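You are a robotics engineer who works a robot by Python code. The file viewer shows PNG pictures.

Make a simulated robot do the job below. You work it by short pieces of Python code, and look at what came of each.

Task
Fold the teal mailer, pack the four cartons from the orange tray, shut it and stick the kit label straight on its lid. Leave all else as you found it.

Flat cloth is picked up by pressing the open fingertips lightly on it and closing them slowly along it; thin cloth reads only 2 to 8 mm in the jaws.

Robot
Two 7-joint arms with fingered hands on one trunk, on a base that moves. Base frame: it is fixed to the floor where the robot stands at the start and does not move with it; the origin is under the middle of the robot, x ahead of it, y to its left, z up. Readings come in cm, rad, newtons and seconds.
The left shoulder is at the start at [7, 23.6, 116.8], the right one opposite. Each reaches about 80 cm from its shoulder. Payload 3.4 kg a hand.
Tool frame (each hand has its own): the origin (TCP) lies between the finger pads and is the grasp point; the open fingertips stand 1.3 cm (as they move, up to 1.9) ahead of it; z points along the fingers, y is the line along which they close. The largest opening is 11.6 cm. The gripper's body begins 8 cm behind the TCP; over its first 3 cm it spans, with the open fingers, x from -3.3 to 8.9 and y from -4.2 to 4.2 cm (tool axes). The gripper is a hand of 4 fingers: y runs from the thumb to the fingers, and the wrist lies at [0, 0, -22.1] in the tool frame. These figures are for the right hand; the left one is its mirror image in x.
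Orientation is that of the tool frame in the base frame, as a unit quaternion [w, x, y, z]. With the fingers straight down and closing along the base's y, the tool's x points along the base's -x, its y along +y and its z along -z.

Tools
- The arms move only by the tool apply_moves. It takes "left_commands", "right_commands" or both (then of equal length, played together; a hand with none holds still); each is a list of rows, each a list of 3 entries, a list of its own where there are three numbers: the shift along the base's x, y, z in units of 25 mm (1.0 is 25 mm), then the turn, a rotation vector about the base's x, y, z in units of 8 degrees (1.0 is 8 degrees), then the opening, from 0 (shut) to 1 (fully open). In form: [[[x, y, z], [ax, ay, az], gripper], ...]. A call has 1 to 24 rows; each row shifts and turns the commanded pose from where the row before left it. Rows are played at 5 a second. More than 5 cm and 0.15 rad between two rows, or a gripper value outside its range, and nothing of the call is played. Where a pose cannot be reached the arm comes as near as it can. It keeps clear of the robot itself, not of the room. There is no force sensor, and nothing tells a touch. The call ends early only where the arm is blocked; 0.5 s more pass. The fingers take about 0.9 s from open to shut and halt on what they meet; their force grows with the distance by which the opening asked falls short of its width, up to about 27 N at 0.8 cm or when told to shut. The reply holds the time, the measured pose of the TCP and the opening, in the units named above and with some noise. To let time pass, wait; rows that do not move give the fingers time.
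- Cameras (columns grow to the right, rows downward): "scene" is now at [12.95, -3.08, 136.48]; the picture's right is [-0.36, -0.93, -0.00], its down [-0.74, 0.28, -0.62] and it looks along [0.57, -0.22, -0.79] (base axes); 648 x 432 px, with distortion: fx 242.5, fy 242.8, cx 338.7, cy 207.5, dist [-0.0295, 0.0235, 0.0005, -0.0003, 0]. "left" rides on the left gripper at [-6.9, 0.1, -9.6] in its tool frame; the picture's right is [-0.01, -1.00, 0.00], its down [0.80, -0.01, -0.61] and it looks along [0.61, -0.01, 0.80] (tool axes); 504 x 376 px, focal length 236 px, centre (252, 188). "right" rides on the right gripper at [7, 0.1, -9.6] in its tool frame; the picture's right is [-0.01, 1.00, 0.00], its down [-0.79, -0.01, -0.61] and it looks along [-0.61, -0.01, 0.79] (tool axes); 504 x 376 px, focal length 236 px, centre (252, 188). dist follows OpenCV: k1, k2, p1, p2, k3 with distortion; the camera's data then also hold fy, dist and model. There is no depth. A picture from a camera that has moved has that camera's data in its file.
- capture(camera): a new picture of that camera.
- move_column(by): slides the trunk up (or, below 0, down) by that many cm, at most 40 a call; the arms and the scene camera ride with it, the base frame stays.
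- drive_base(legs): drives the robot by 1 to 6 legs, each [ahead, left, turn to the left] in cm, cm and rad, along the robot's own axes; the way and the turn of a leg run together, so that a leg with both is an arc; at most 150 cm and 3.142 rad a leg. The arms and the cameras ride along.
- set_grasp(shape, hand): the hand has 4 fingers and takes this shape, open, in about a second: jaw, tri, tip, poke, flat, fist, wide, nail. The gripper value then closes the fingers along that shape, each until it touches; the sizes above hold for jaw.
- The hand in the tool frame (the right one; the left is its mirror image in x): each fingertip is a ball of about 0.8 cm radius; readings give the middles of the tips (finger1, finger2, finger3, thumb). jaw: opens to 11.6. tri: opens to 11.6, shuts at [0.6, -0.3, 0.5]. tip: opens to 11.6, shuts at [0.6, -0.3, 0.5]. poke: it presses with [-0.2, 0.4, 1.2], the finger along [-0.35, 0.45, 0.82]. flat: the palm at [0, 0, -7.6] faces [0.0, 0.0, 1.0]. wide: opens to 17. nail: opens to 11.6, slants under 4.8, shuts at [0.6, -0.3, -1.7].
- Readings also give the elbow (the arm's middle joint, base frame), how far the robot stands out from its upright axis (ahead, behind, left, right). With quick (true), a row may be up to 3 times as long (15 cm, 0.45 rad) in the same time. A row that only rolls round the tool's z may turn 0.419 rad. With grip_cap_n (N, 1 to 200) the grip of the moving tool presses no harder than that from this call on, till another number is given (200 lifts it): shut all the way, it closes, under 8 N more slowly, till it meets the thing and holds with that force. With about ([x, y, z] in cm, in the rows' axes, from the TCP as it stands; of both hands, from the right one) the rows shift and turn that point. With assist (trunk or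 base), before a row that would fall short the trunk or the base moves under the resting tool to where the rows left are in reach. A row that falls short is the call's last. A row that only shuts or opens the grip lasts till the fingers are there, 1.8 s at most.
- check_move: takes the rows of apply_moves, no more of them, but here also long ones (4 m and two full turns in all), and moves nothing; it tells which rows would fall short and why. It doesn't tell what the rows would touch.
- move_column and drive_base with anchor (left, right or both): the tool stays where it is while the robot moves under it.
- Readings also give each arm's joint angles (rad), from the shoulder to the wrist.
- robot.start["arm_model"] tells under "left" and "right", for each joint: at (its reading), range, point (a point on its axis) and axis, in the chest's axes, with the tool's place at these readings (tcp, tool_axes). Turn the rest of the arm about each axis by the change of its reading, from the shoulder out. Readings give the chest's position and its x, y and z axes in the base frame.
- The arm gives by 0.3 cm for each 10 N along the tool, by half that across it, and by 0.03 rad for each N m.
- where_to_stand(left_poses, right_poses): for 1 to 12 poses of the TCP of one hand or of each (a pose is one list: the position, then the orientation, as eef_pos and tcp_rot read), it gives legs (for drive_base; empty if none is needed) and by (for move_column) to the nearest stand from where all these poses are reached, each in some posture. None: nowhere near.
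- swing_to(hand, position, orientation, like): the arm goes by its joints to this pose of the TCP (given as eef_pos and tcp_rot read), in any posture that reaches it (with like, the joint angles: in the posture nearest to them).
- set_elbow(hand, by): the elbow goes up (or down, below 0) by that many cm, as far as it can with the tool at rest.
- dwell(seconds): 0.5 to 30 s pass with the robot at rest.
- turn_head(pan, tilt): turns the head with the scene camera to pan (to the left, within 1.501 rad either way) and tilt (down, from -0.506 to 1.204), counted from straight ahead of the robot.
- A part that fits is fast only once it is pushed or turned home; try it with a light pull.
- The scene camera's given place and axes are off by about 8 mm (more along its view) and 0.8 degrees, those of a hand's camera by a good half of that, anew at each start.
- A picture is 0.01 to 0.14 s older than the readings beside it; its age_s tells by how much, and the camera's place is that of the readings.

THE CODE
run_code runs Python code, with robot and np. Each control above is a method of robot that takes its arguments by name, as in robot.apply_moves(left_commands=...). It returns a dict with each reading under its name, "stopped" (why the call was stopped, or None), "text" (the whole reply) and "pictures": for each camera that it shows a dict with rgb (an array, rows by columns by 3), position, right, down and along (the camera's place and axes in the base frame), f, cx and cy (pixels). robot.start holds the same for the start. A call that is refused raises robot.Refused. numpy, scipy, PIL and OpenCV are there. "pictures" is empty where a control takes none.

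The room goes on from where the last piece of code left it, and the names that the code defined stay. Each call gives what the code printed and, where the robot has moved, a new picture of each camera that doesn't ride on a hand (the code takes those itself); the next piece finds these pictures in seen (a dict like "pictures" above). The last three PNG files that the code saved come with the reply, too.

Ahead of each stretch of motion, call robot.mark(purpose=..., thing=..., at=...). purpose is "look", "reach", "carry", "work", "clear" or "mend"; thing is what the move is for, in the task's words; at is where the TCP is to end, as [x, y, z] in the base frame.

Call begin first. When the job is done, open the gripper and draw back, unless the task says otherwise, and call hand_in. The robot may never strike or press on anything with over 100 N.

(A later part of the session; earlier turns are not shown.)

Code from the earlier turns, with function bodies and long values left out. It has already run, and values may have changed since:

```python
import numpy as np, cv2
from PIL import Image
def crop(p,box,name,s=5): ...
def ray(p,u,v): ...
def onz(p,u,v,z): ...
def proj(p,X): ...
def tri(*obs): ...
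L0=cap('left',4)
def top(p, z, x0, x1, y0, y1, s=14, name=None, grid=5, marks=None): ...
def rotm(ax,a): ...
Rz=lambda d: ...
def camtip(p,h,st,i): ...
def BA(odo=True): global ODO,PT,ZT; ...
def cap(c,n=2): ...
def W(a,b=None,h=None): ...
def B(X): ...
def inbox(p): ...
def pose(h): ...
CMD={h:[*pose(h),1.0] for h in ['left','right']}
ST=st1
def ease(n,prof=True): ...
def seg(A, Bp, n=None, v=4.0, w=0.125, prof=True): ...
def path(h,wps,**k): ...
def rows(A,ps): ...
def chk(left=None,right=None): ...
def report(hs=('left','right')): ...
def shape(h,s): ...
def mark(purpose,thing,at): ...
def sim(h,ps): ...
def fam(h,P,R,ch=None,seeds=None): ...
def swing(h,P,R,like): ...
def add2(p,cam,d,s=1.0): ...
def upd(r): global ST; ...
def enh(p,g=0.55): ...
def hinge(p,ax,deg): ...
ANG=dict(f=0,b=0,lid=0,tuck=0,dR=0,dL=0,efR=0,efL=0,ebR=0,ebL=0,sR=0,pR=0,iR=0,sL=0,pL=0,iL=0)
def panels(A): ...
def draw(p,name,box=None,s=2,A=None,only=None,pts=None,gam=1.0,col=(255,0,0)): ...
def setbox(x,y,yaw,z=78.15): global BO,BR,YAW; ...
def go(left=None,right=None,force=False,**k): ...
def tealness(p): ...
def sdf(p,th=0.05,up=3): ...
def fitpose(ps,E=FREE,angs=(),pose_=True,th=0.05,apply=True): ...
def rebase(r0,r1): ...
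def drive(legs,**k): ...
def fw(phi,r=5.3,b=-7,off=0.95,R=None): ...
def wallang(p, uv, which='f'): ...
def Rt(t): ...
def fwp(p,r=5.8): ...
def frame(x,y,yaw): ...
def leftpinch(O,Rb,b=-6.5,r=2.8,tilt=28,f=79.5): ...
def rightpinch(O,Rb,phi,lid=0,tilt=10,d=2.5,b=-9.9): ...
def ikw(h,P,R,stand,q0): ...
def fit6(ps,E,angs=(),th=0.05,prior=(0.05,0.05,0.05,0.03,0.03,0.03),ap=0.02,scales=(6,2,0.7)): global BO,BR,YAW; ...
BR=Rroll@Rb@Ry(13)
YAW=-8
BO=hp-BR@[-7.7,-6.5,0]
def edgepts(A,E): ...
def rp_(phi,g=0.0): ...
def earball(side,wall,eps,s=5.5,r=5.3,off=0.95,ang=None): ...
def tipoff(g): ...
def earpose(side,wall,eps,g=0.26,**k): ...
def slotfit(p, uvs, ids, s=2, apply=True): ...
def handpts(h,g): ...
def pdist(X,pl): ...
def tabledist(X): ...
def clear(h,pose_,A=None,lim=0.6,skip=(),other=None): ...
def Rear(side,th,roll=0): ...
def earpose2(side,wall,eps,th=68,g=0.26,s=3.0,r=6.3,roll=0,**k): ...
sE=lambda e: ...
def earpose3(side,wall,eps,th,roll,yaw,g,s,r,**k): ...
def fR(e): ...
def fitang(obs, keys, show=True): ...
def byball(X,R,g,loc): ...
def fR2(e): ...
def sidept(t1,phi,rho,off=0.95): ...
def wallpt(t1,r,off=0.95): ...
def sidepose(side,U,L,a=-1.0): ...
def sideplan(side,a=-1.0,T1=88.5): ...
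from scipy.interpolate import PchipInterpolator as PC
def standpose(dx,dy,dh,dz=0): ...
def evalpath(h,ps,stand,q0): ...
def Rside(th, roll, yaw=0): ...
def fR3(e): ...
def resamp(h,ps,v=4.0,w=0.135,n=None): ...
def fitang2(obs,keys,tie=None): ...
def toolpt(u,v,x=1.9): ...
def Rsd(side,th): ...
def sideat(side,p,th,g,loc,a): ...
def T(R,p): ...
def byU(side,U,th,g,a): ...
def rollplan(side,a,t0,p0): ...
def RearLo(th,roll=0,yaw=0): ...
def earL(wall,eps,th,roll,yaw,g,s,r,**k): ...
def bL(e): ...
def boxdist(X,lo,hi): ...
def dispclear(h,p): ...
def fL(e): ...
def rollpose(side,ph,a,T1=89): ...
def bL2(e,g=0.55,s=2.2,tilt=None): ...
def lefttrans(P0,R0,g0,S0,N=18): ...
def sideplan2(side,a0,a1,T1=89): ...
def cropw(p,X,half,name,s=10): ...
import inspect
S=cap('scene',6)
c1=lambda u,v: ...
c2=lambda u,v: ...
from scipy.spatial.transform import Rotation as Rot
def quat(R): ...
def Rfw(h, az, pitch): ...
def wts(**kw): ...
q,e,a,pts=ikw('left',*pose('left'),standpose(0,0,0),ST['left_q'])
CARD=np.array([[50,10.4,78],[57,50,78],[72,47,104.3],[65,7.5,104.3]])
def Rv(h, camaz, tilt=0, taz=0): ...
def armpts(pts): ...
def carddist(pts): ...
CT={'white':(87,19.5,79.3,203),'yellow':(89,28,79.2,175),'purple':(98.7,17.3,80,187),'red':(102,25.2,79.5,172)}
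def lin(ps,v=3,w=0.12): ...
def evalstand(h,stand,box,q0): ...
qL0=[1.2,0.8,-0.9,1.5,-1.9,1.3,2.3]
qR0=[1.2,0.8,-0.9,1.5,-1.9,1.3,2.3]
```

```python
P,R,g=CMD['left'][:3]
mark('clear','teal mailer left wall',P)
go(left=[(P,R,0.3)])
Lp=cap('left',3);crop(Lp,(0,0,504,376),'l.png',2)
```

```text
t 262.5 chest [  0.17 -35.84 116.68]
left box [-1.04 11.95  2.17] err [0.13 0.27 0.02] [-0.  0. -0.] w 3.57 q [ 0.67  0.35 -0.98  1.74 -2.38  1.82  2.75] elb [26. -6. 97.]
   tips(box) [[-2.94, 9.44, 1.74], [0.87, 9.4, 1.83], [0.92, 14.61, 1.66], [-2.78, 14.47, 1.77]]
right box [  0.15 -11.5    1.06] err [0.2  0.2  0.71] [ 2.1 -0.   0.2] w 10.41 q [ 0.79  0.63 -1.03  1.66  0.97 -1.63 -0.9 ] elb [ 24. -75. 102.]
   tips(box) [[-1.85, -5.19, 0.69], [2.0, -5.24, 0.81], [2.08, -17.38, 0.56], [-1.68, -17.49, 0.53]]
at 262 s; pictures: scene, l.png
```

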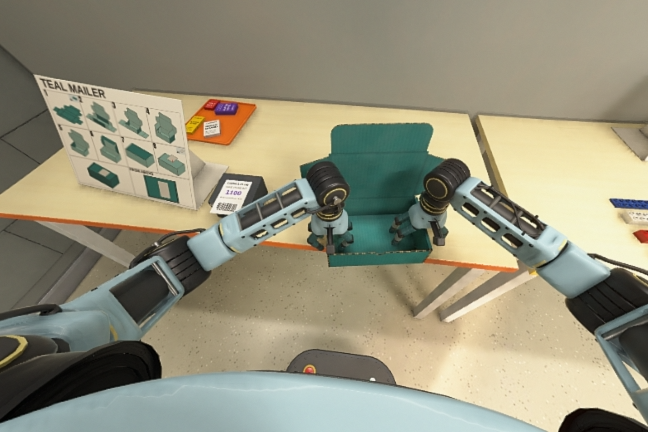

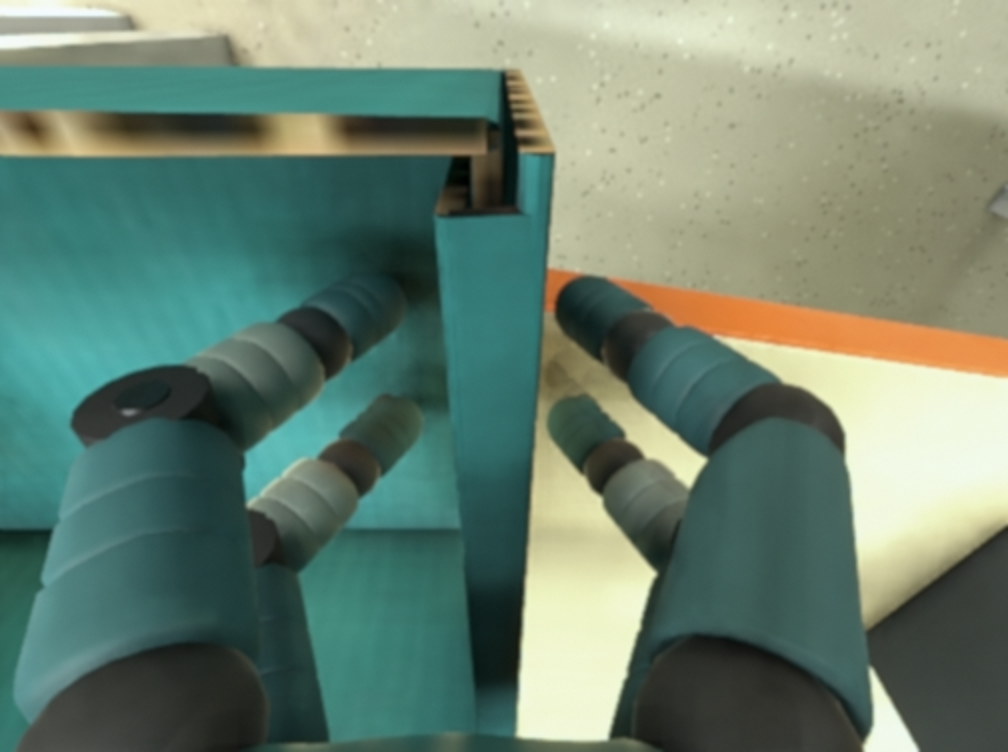

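```python
mark('clear','teal mailer',CMD['left'][0]+[0,0,5])
r=robot.move_column(by=5);upd(r);print(r['stopped'],r['chest position'])
for h in CMD: CMD[h][:2]=pose(h)
report()
Rp=cap('right',2);crop(Rp,(0,0,504,376),'r.png',2)
PL,RL,gL=CMD['left'][:3]
A0=(PL,RL,gL);A1=(PL+[0,0,5.5],RL,0.3);A2=(np.array([44.5,-9.5,100.]),RL,0.75)
lp=PC([A0,A1,A2]) if False else None
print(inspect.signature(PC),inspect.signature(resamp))
o=sim('left',lin([A0,A1,A2]));print(o[-1][0].round(2),o[-1][3].round(1),max(x[1] for x in o))
```

```text
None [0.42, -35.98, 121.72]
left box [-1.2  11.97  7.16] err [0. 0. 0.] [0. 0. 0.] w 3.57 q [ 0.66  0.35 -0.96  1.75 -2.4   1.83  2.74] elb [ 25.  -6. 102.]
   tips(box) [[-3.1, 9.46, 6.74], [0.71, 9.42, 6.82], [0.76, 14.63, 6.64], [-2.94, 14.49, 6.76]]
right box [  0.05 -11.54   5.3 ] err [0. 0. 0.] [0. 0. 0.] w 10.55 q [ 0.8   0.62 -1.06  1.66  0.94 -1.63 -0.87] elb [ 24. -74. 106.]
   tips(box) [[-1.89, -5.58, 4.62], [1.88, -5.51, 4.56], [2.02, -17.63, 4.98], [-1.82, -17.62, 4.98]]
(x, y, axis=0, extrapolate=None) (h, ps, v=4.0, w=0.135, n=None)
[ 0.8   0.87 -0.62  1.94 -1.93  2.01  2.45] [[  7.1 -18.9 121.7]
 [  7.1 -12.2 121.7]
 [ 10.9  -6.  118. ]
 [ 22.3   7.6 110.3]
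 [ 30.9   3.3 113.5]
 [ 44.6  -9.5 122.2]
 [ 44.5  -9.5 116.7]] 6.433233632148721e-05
at 264 s; pictures: scene, r.png
```

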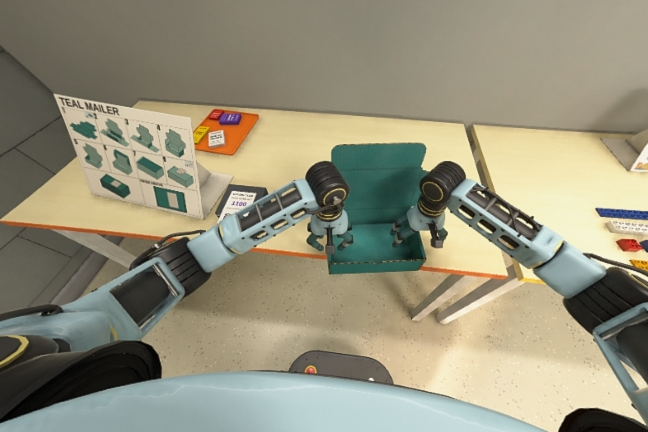

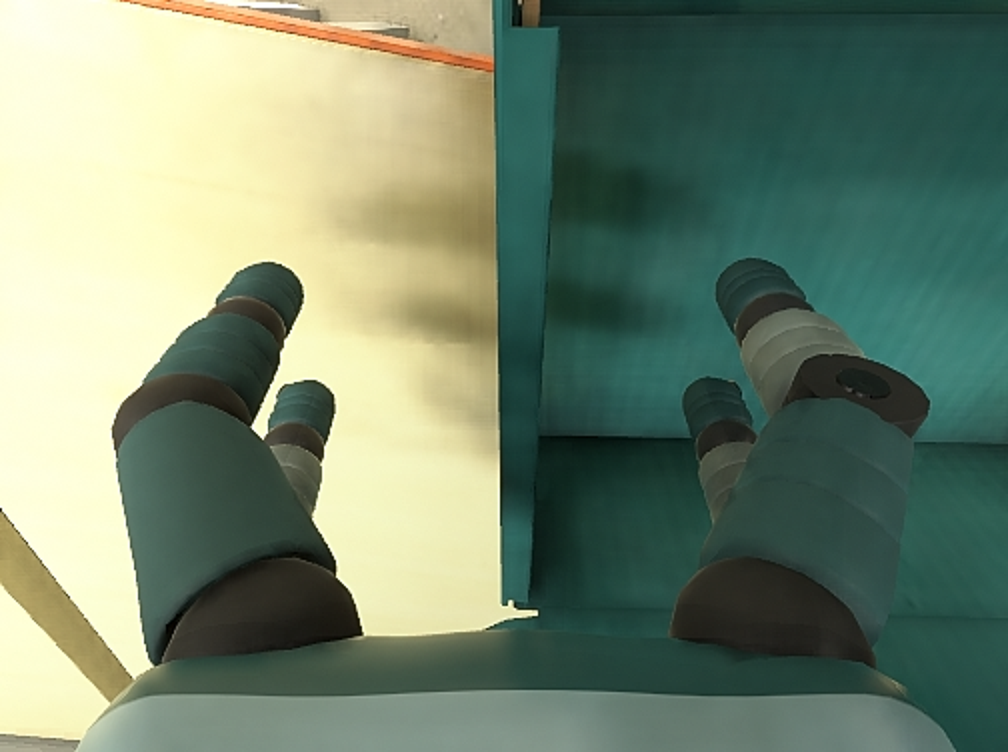

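```python
from scipy.interpolate import PchipInterpolator
from scipy.spatial.transform import RotationSpline, Slerp
def flow(h,wps,v=4.2,w=0.13,n=None,start=None,dense=False):
    A=[tuple((start or CMD[h])[:3])]+[tuple(x[:3]) for x in wps]
    c=np.r_[0,np.cumsum([max(np.linalg.norm(b[0]-a[0])/v,Rot.from_matrix(b[1]@a[1].T).magnitude()/w,abs(b[2]-a[2])/0.3,0.05) for a,b in zip(A,A[1:])])]
    fP=PchipInterpolator(c,np.array([a[0] for a in A]));fg=PchipInterpolator(c,[a[2] for a in A]);sl=Slerp(c,Rot.from_matrix(np.array([a[1] for a in A])))
    u=np.linspace(0,c[-1],200);Pd=fP(u);Rd=sl(u)
    d=np.r_[0,np.cumsum(np.maximum.reduce([np.linalg.norm(np.diff(Pd,axis=0),axis=1)/v,(Rd[1:]*Rd[:-1].inv()).magnitude()/w,np.abs(np.diff(fg(u)))/0.3+1e-6]))]
    m=n or max(2,int(np.ceil(d[-1]+1.0)))
    sp=np.ones(m);sp[0]=0.55;sp[-1]=0.45
    uu=np.interp(np.cumsum(sp)/sp.sum()*d[-1],d,u)
    return [(fP(x),sl(min(x,c[-1])).as_matrix(),float(np.clip(fg(x),0,1))) for x in uu]
lp=flow('left',[A1,A2])
PRr=W(np.array([0.05,-11.35,5.3]));RRr=BR@Rsd('R',90)
print(np.degrees(Rot.from_matrix(RRr@CMD['right'][1].T).as_rotvec()).round(1),len(lp))
rp=flow('right',[(PRr,RRr,0.5),(PRr,RRr,0.0)],n=len(lp))
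print([clear('left',p,lim=0.5) for p in lp])
mark('reach','teal mailer right wall',PRr)
go(left=lp,right=rp)
```

```text
[ 1.7  0.1 -0.4] 9
[[], [], [], [], [], [], [], [], []]
t 266.8 chest [  0.28 -35.97 121.72]
left box [ 3.76 32.87 21.91] err [ 0.06 -0.04  0.06] [-0.  -0.   0.1] w 8.5 q [ 1.03  1.09 -0.92  1.98 -1.73  1.81  2.52] elb [ 22.  10. 116.]
   tips(box) [[1.85, 27.78, 21.4], [5.7, 27.81, 21.52], [5.7, 37.99, 21.43], [2.01, 37.9, 21.46]]
right box [ -0.04 -11.35   5.49] err [-0.09 -0.01  0.19] [-0.6 -0.  -0.2] w 0.96 q [ 0.79  0.63 -1.05  1.66  0.96 -1.62 -0.87] elb [ 24. -74. 106.]
   tips(box) [[-1.96, -10.48, 5.06], [1.93, -10.49, 5.18], [1.83, -12.34, 5.24], [-1.96, -12.28, 5.2]]
at 267 s; pictures: scene
```

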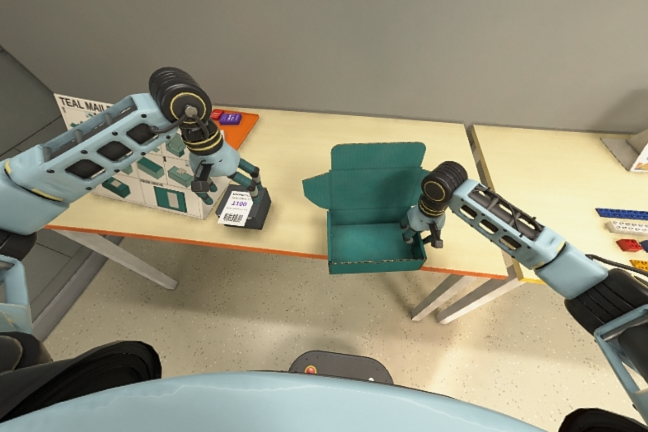

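```python
Llab=cap('left',4);crop(Llab,(0,0,504,376),'l.png',2)
S62=cap('scene',4);crop(S62,(200,130,460,290),'s.png',4)
draw(S62,'d.png',(280,130,460,290),5)
```

```text
at 267 s; pictures: l.png, s.png, d.png
```

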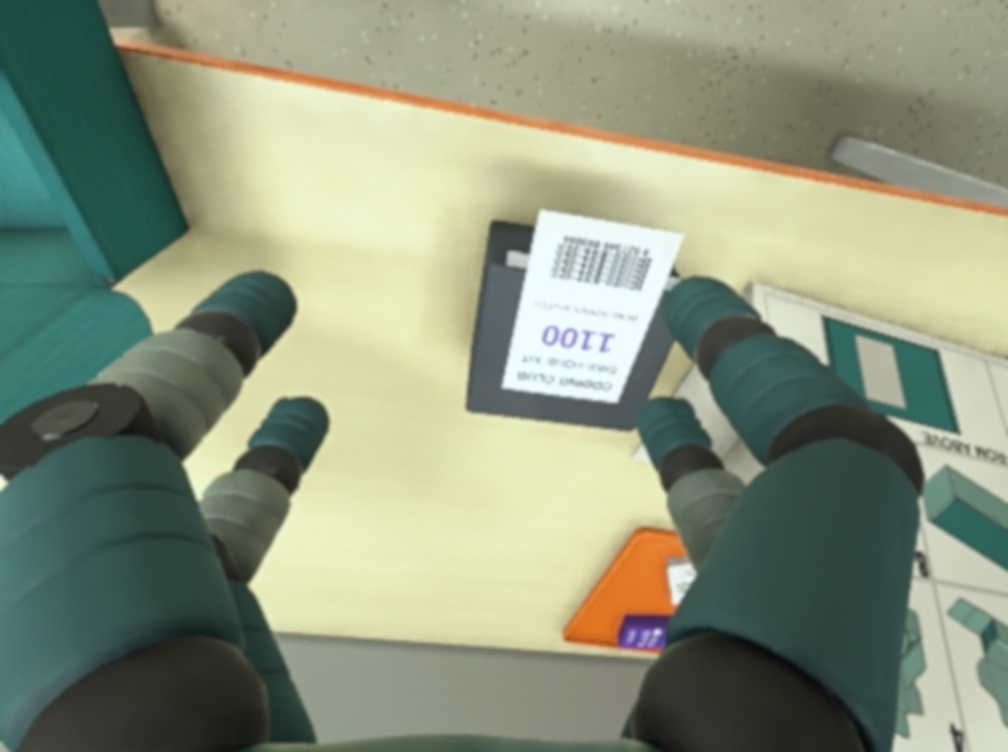

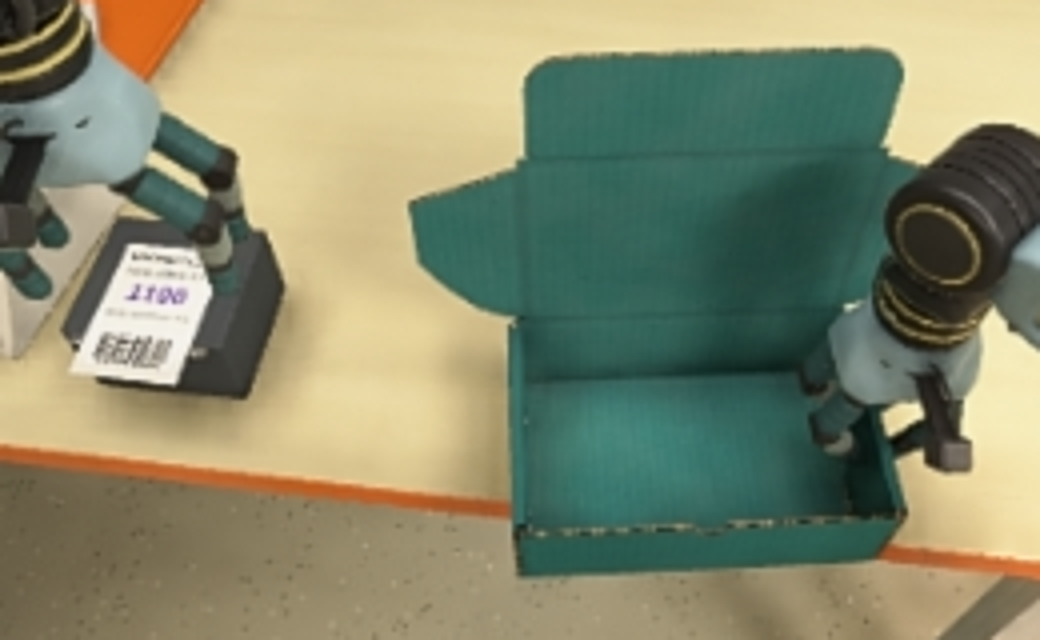

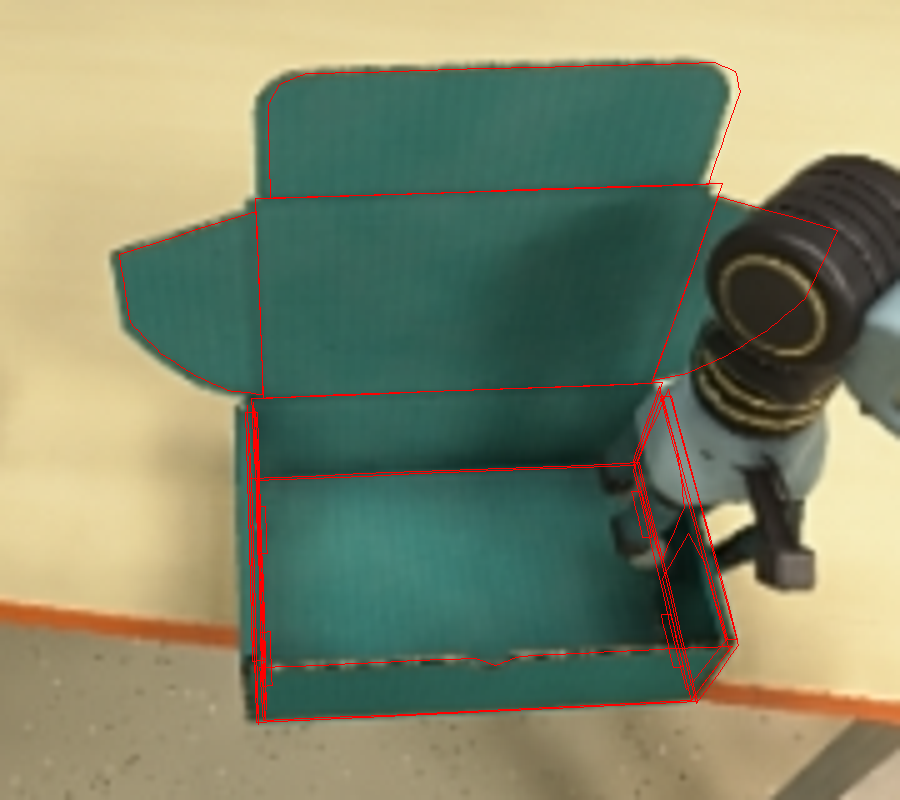

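```python
c=[(k,v) for k,v in globals().items() if isinstance(v,dict) and 'rgb' in v and 'along' in v]
c+= [('start_'+k,v) for k,v in robot.start['pictures'].items()]
for k,v in c:
    if v['along'][0]<-0.25: print(k,np.round(v['position']),np.round(v['along'],2))
for k,v in robot.start['pictures'].items():
    if k!='scene': Image.fromarray(v['rgb']).resize((1008,752)).save('st_%s.png'%k)
```

```text
L0 [ 56.   8. 113.] [-0.61 -0.   -0.79]
L1 [ 75. -30. 113.] [-0.61 -0.   -0.79]
L36 [ 54. -31.  89.] [-0.35 -0.5  -0.79]
L37 [ 54. -31.  89.] [-0.34 -0.5  -0.8 ]
L38 [ 54. -31.  89.] [-0.35 -0.51 -0.79]
L39 [ 70. -21.  90.] [-0.34 -0.5  -0.79]
L40 [ 65. -19.  90.] [-0.44 -0.53 -0.72]
L41 [ 63. -25.  86.] [-0.57 -0.73 -0.38]
L42 [ 57. -12.  90.] [-0.31 -0.53 -0.79]
L44 [ 55. -19.  85.] [-0.4  -0.84 -0.36]
start_left [ 56.   8. 113.] [-0.61 -0.   -0.79]
at 267 s; pictures: st_right.png, st_left.png
```

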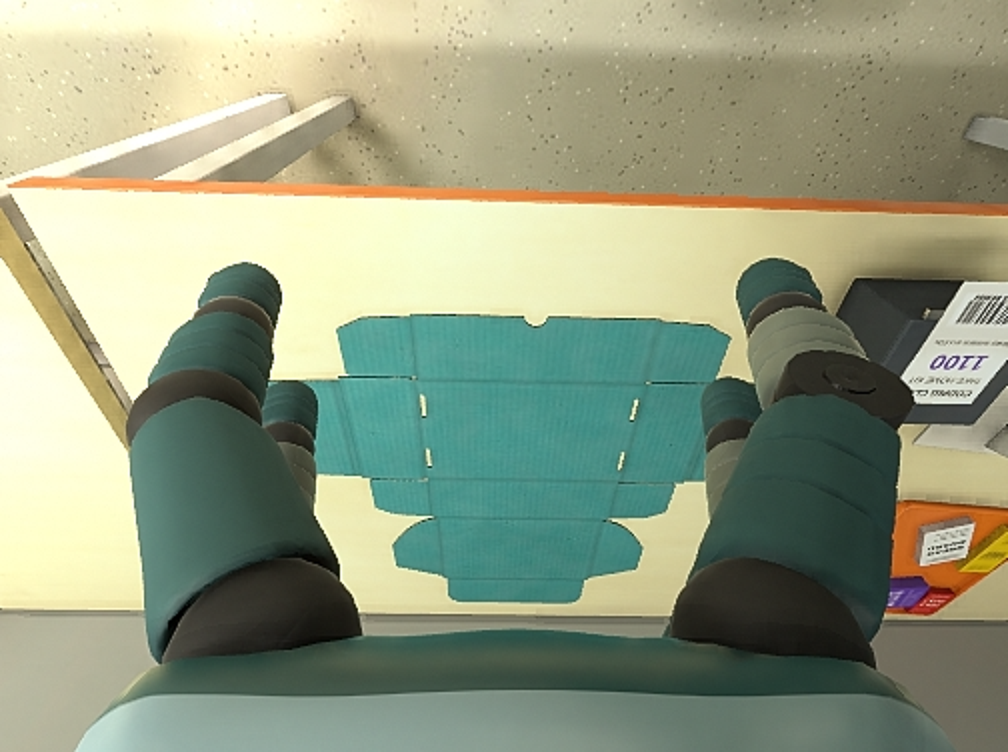

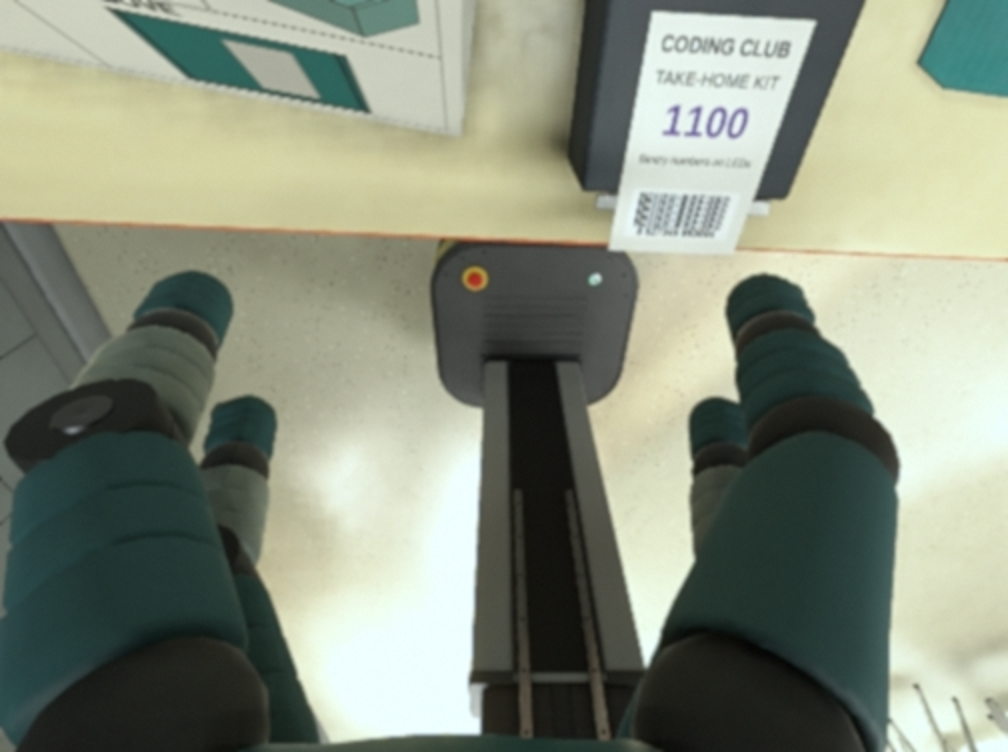

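```python
for z in (20,25,30):
    print(z,[onz(L0,u/2,v/2,z).round(1).tolist() for u,v in [(485,360),(580,360),(435,290),(637,290),(535,243),(535,410)]])
d=ray(L0,265,368);print(L0['position']+d*((-8-L0['position'][0])/d[0]))
mark('carry','teal mailer',[80,-37.5,83.6])
r=robot.set_elbow(hand='left',by=6);upd(r);report(('left',))
def legto(x,y,hd,frac=1.0):
    x0,y0,h0=ST['r']['robot x, y, heading'];t=hd-h0;d=Rz(-np.degrees(h0+t/2))[:2,:2]@np.array([x-x0,y-y0])/np.sinc(t/2/np.pi)
    return [float(d[0]*frac),float(d[1]*frac),float(t*frac)]
leg=legto(40,-7.5,-0.3,0.68);print(leg)
Hrel=(RRr.T@(BO-pose('right')[0]),RRr.T@BR)
drive([leg])
for h in CMD: CMD[h][:2]=pose(h)
print(ST['r']['t'])
```

```text
20 [[-10.9, 11.7, 20.0], [-10.7, -11.3, 20.0], [7.7, 22.3, 20.0], [8.1, -21.7, 20.0], [18.5, 1.0, 20.0], [-26.9, -1.2, 20.0]]
25 [[-7.3, 11.5, 25.0], [-7.1, -10.2, 25.0], [10.3, 21.5, 25.0], [10.7, -20.1, 25.0], [20.5, 1.4, 25.0], [-22.5, -0.7, 25.0]]
30 [[-3.7, 11.3, 30.0], [-3.6, -9.2, 30.0], [12.9, 20.7, 30.0], [13.3, -18.5, 30.0], [22.5, 1.8, 30.0], [-18.0, -0.2, 30.0]]
[-8.          4.16339019 95.7536567 ]
left box [ 3.79 32.84 21.87] err [ 0.09 -0.06  0.02] [-0.  -0.1  0. ] w 8.5 q [ 1.52  1.17 -1.49  1.98 -1.58  1.6   2.53] elb [ 22.  11. 121.]
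   tips(box) [[1.87, 27.75, 21.36], [5.72, 27.78, 21.49], [5.73, 37.96, 21.39], [2.04, 37.87, 21.42]]
[23.821366371221902, 23.645180413107532, -0.18292000000000003]
None [26.66, -15.38, -0.216] []
left box [35.38 40.83 22.1 ] err [-0.48 -0.09  0.25] [-0.  -0.2  0. ] w 8.5 q [ 1.52  1.17 -1.49  1.98 -1.58  1.61  2.53] elb [ 57.  27. 122.]
   tips(box) [[32.55, 36.18, 21.59], [36.34, 35.5, 21.72], [38.23, 45.51, 21.63], [34.59, 46.1, 21.65]]
right box [23.71 -2.    5.54] err [-0.42 -0.08  0.24] [-0.3 -0.3 -0.1] w 0.97 q [ 0.78  0.63 -1.05  1.67  0.96 -1.62 -0.87] elb [ 43. -58. 106.]
   tips(box) [[21.99, -0.79, 5.11], [25.81, -1.51, 5.25], [25.37, -3.31, 5.3], [21.65, -2.56, 5.24]]
270.3
at 270 s; pictures: scene
```

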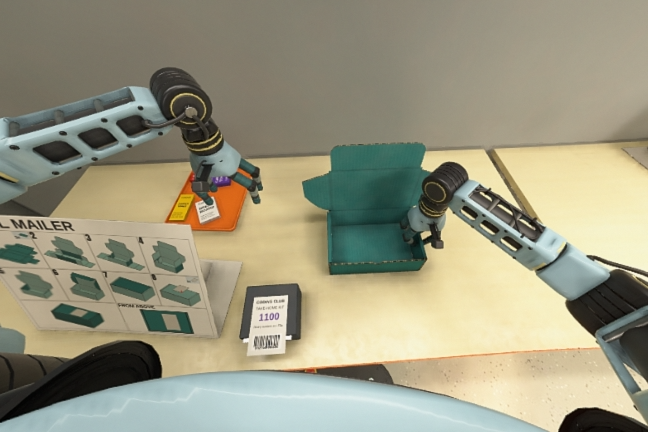

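```python
Lt1=cap('left',4);St1=cap('scene',4);crop(Lt1,(0,0,504,376),'l1.png',2)
leg=legto(39.5,-7.5,-0.3);print(leg)
drive([leg])
for h in CMD: CMD[h][:2]=pose(h)
print(ST['r']['t'])
Lt2=cap('left',4);St2=cap('scene',4);crop(Lt2,(0,0,504,376),'l2.png',2)
```

```text
[10.407523467147252, 10.898484062290517, -0.08399999999999999]
None [39.65, -7.48, -0.299] []
left box [50.25 42.85 21.96] err [ 0.21  0.02 -0.15] [-0.   0.1 -0.1] w 8.5 q [ 1.52  1.17 -1.49  1.98 -1.58  1.6   2.53] elb [ 73.  32. 121.]
   tips(box) [[47.04, 38.45, 21.45], [50.76, 37.46, 21.58], [53.48, 47.27, 21.48], [49.9, 48.16, 21.5]]
right box [34.98  1.19  5.44] err [ 0.11  0.06 -0.11] [-0.   0.1 -0.2] w 0.92 q [ 0.78  0.63 -1.05  1.66  0.96 -1.62 -0.87] elb [ 52. -51. 106.]
   tips(box) [[33.36, 2.54, 5.01], [37.11, 1.49, 5.14], [36.51, -0.26, 5.19], [32.88, 0.81, 5.14]]
272.4
at 272 s; pictures: scene, l1.png, l2.png
```

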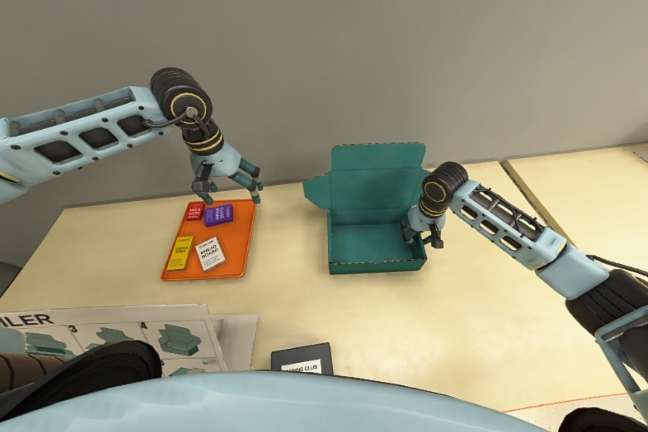

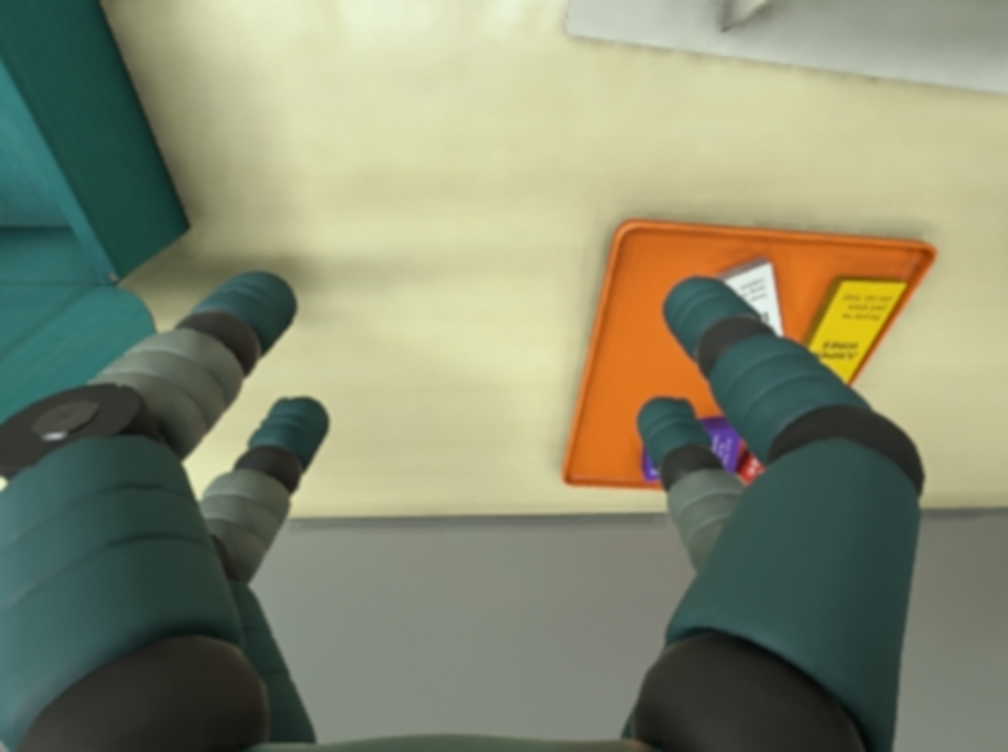

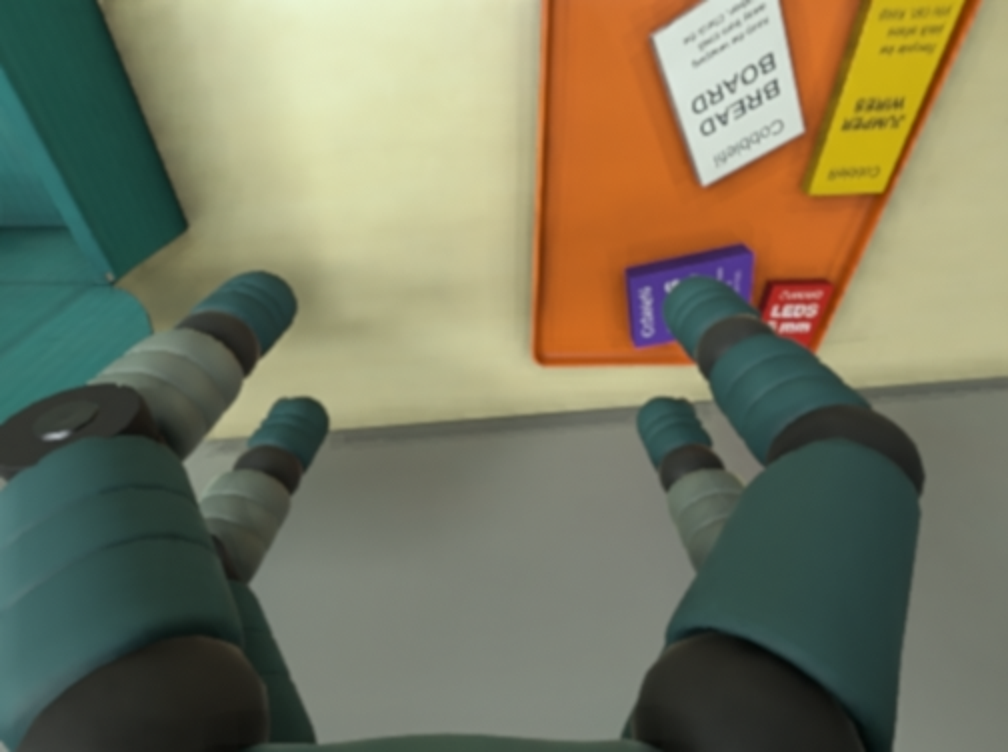

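```python
St2=cap('scene',8);Lt2=cap('left',6)
crop(St2,(155,190,265,290),'a.png',9);crop(Lt2,(300,0,500,190),'b.png',5);crop(Lt1,(275,100,475,250),'c.png',5)
P,R=pose('right');setbox(*(P+R@Hrel[0])[:2],np.degrees(np.arctan2((R@Hrel[1])[1,0],(R@Hrel[1])[0,0])));print(BO,YAW)
fitpose([St2],{'tuck':[1,2,3,4,5],'dL':[3,4,5]},('b',),apply=False)
```

```text
[ 81.20389695 -25.87620862  78.15      ] -8.47327099010165
fit [ 80.64 -25.42  -8.22  84.41   0.04] inliers 1.0
at 272 s; pictures: a.png, b.png, c.png
```

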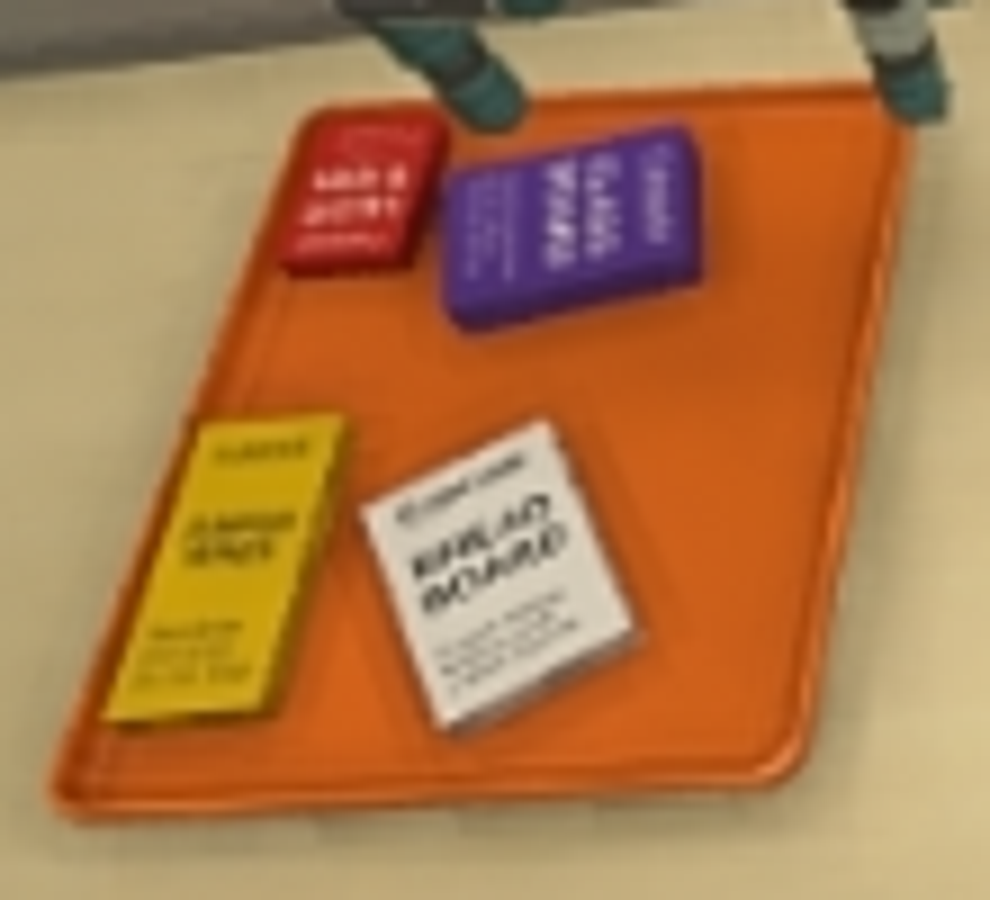

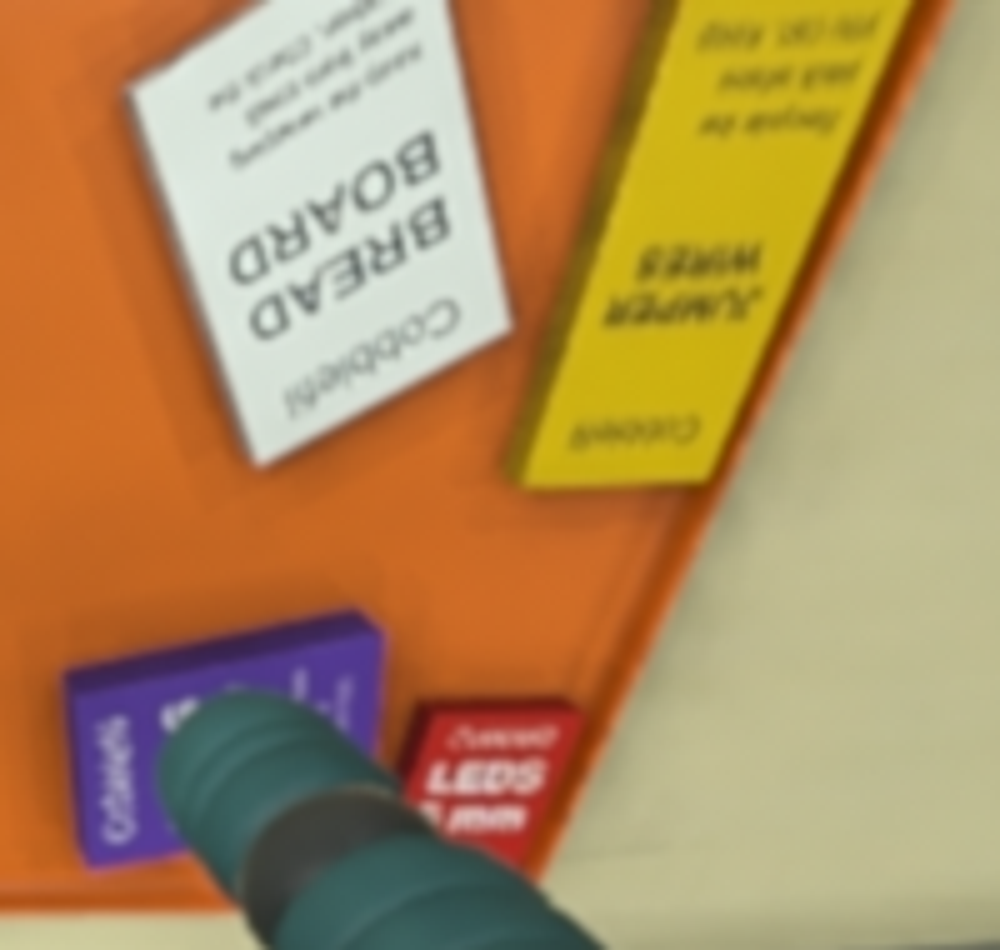

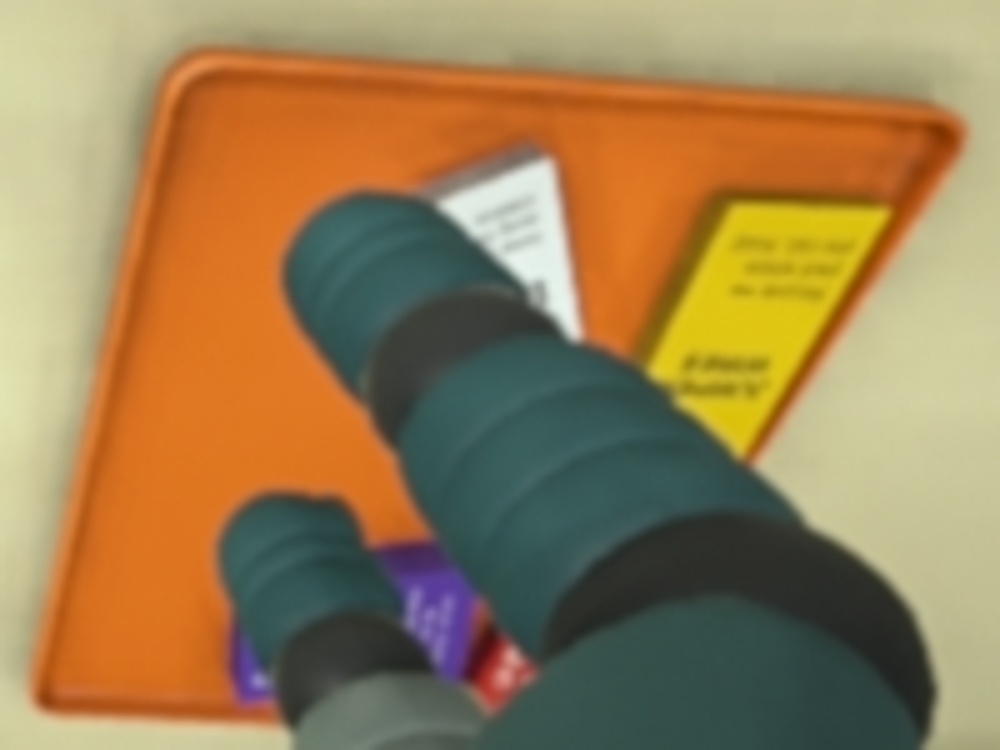

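```python
from scipy.optimize import least_squares
o_s=lambda u,v:(St2,155+u/9-.5,190+v/9-.5)
o_2=lambda u,v:(Lt2,300+u/5-.5,0+v/5-.5)
o_1=lambda u,v:(Lt1,275+u/5-.5,100+v/5-.5)
cn={'FL':(1,1),'FR':(1,-1),'NR':(-1,-1),'NL':(-1,1)}
OB={'white':[('FL',1,o_s(362,508)),('FR',1,o_s(547,418)),('NR',1,o_s(638,628)),('NL',1,o_s(443,727)),('NR',1,o_2(131,94)),('FR',1,o_2(258,468)),('FL',1,o_2(512,328)),('NL',1,o_1(553,157)),('NL',0,o_1(533,143))],
'yellow':[('FL',1,o_s(203,422)),('FR',1,o_s(342,413)),('NR',1,o_s(268,708)),('NL',1,o_s(104,720)),('FR',1,o_2(523,488)),('FL',1,o_2(711,482)),('FR',0,o_2(503,468)),('NR',1,o_1(730,202)),('NL',1,o_1(892,207)),('NR',0,o_1(713,192))],
'purple':[('FL',1,o_s(445,175)),('FR',1,o_s(690,125)),('NR',1,o_s(697,255)),('NL',1,o_s(445,303)),('NL',0,o_s(465,333)),('NR',0,o_s(703,283)),('NR',1,o_2(70,695)),('NL',1,o_2(384,632)),('FR',1,o_2(90,867)),('NR',0,o_2(65,672)),('NL',0,o_2(354,610)),('FR',1,o_1(240,702))],
'red':[('FL',1,o_s(322,120)),('FR',1,o_s(430,116)),('NR',1,o_s(392,255)),('NL',1,o_s(278,258)),('NL',0,o_s(295,277)),('NR',0,o_s(408,268)),('NR',1,o_2(430,714)),('NL',1,o_2(583,711)),('NR',0,o_2(412,700)),('NL',0,o_2(562,697))]}
C0={'white':[87,19.5,23,8.9,5.9,1.5],'yellow':[89,28,-5,10,4.5,1.3],'purple':[98.7,17.3,7,5.7,8,3],'red':[102,25.2,-8,6,4.4,2]}
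def ccorner(c,n,t,z0): 
    s=cn[n];return np.array([c[0],c[1],z0+t*c[5]])+Rz(c[2])@np.array([s[0]*c[3]/2,s[1]*c[4]/2,0])
def fitcart(OB,C0,z00=78.2,wz=3):
    ks=list(OB)
    def f(x):
        r=[];z0=x[-1];off=x[-4:-1]
        for i,k in enumerate(ks):
            c=x[6*i:6*i+6]
            for n,t,(p,u,v) in OB[k]:
                X=ccorner(c,n,t,z0)+(off if p['rgb'].shape[1]==648 else 0)
                r+=list(proj(p,X[None])[0]-[u,v])
        return np.r_[r,off*0.7,(z0-z00)*wz]
    s=least_squares(f,np.r_[np.concatenate([C0[k] for k in ks]),0,0,0,z00],loss='soft_l1',f_scale=0.6)
    print('rms',np.sqrt(np.mean(f(s.x)**2)).round(2),'off,z0',s.x[-4:].round(2))
    out={k:s.x[6*i:6*i+6] for i,k in enumerate(ks)}
    for k in out: print(k,out[k].round(2))
    return out,s.x[-1],s.x[-4:-1]
CC,Z0,soff=fitcart(OB,C0,wz=0.5)
for a,b in [((50,800),(965,125)),((795,778),(175,55))]: print(tri(o_s(*a),o_1(*b)))
print(tri((Lt2,535/2,362/2),o_1(32,712)))
top(Lt2,79.3,76,110,3,37,s=28,name='a.png');top(Lt1,79.3,76,110,3,37,s=28,name='b.png');top(St2,79.3,76,110,3,37,s=28,name='c.png')
```

```text
rms 0.43 off,z0 [-0.09 -0.12  0.39 78.8 ]
white [87.   19.51 23.34  8.62  5.83  1.03]
yellow [88.8  27.76 -4.93  9.96  4.54  0.92]
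purple [99.75 18.3   4.95  5.65  7.89  1.6 ]
red [102.73  25.79  -6.11   5.83   4.12   1.03]
(array([82.26225712, 32.2525041 , 78.75387663]), [array([0. , 0.5]), array([-0.1,  0.9])])
(array([78.24219204,  9.96745209, 80.41527863]), [array([ 0. , -0.1]), array([ 0.1, -0.2])])
(array([103.7838569 ,   7.05341153,  79.80795491]), [array([-0.9,  0.5]), array([ 0.8, -0.3])])
at 272 s; pictures: a.png, b.png, c.png
```

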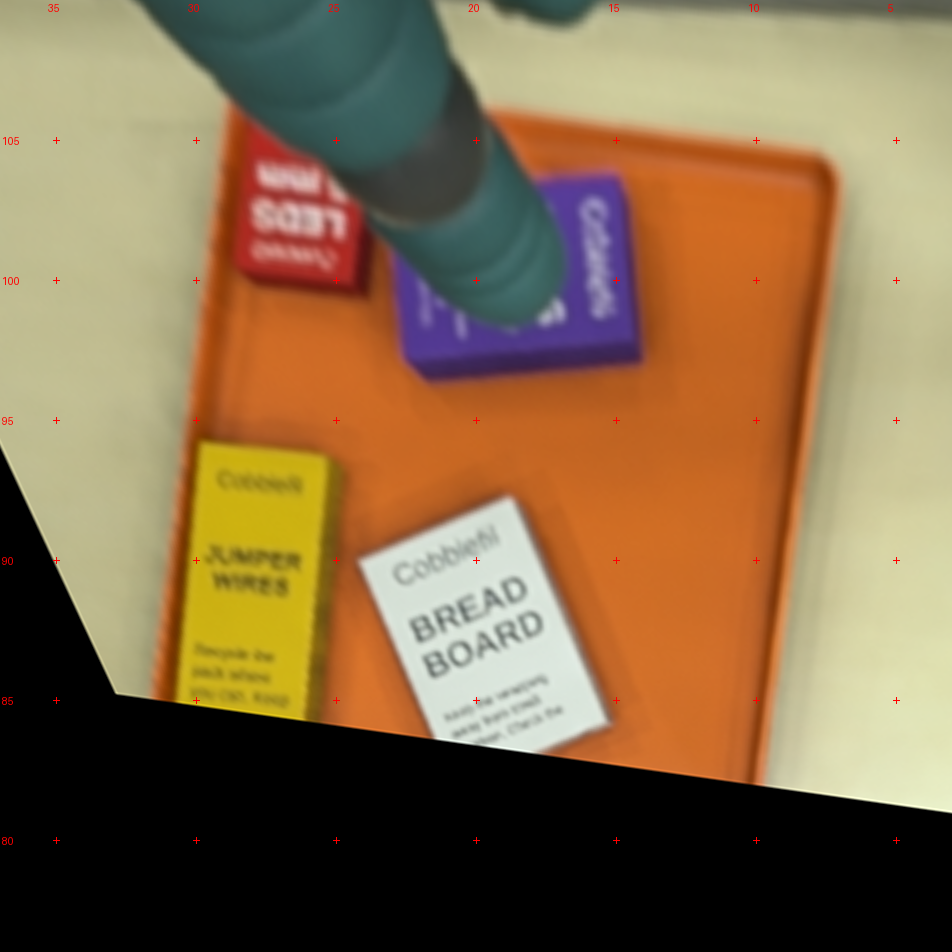

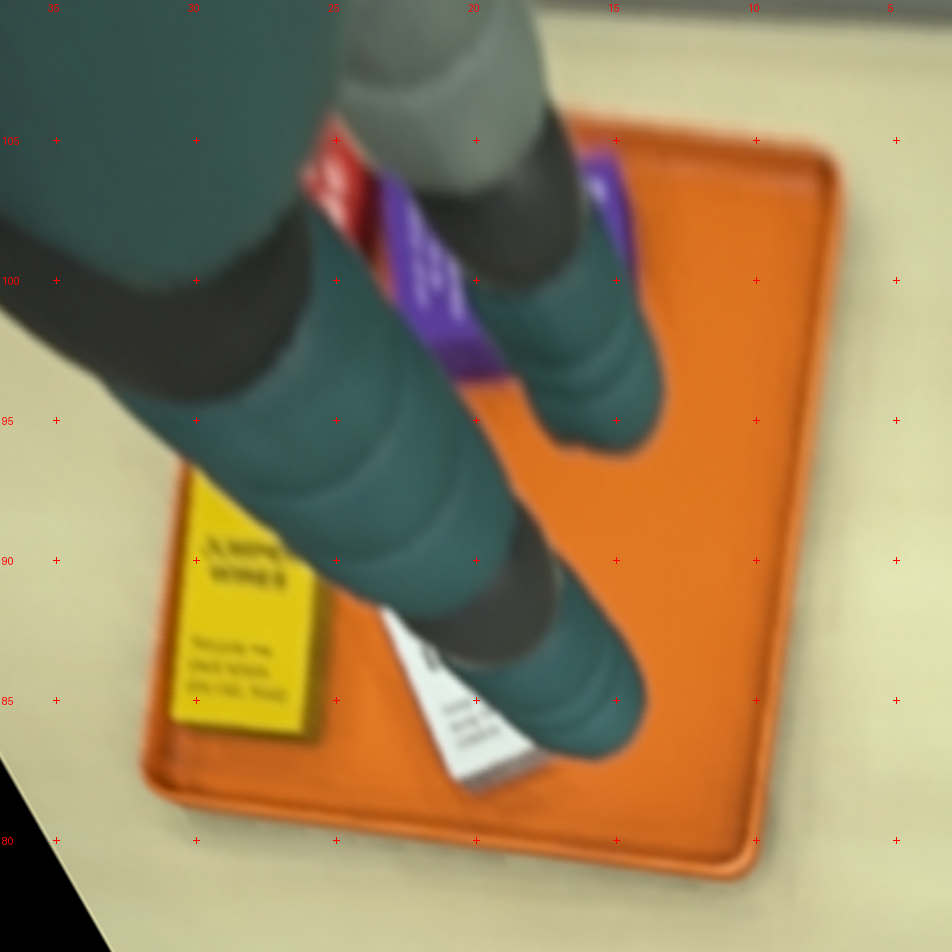

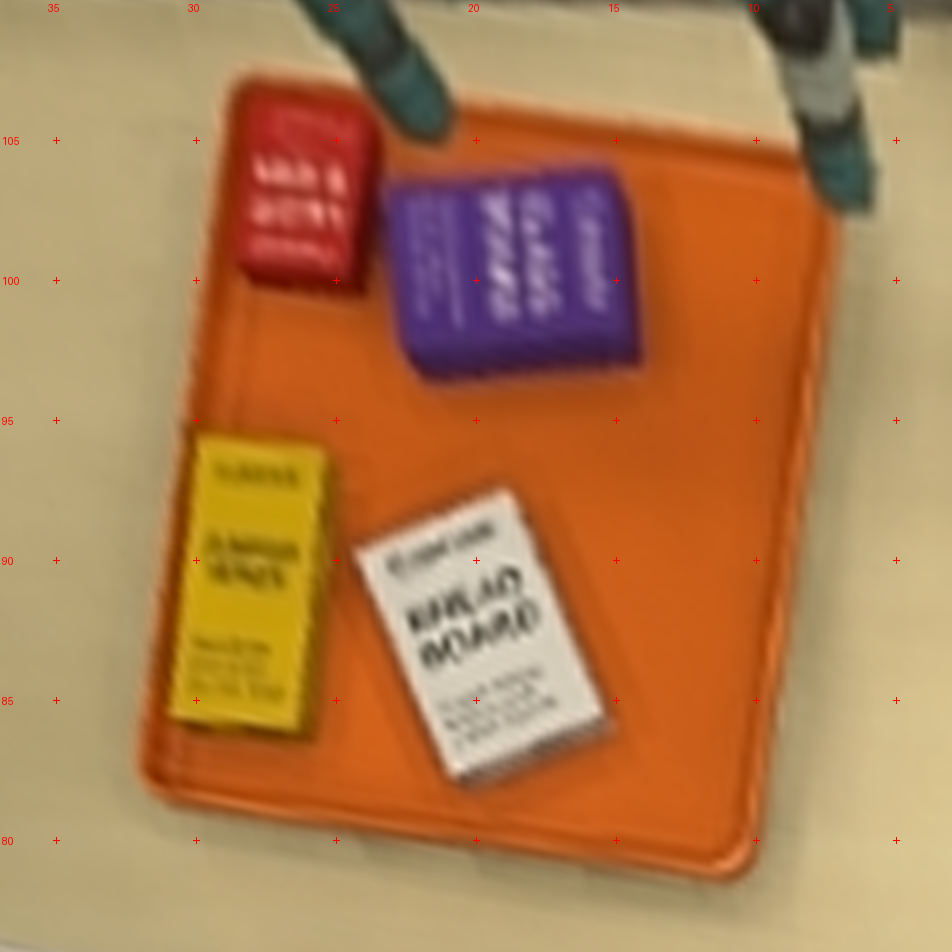

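```python
setbox(81.1,-25.5,-8.4);ANG['b']=85.5
c=CC['white'];Rw=Rv('left',180+c[2]);Ph=np.array([c[0],c[1],85.0])
lp=flow('left',[(Ph+[0.3,-2,5],Rv('left',180+c[2]-8),0.65),(Ph,Rw,0.62)])
P,R,g=CMD['right'][:3]
rp=flow('right',[(P+[0,0,0.1],R,0.3),(P+[0,0,5.5],R,0.35),(W(np.array([-5,-24,16.])),Rz(10)@R,0.35)])
n=max(len(lp),len(rp));print(len(lp),len(rp))
lp=flow('left',[(Ph+[0.3,-2,5],Rv('left',180+c[2]-8),0.65),(Ph,Rw,0.62)],n=n+1)
rp=[(P,R,0.2)]+flow('right',[(P+[0,0,0.1],R,0.3),(P+[0,0,5.5],R,0.35),(W(np.array([-5,-24,16.])),Rz(10)@R,0.35)],n=n,start=(P,R,0.2))
o=sim('left',lp);print([round(carddist(x[3]),1) for x in o],o[-1][0].round(2),o[-1][3][3].round(1))
print([clear('right',p,lim=0.3) for p in rp[2:]])
chk(left=lp,right=rp)
```

```text
7 7
[np.float64(16.6), np.float64(16.0), np.float64(15.2), np.float64(14.1), np.float64(12.9), np.float64(11.5), np.float64(9.9), np.float64(9.2)] [ 1.27  0.96 -1.63  1.67 -1.78  1.28  2.72] [ 63.8  36.9 116.3]
[[], [], [], [], [], []]
check: every row is in reach
left fingertips at the last pose, as now bent (base frame): [[87.3, 14.0, 84.4], [90.8, 15.5, 84.5], [86.8, 24.8, 84.4], [83.4, 23.4, 84.5]]
right fingertips at the last pose, as now bent (base frame): [[70.6, -47.7, 93.7], [74.4, -47.6, 93.8], [74.4, -49.5, 93.8], [70.6, -49.6, 93.8]]
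at 272 s; pictures: scene
```

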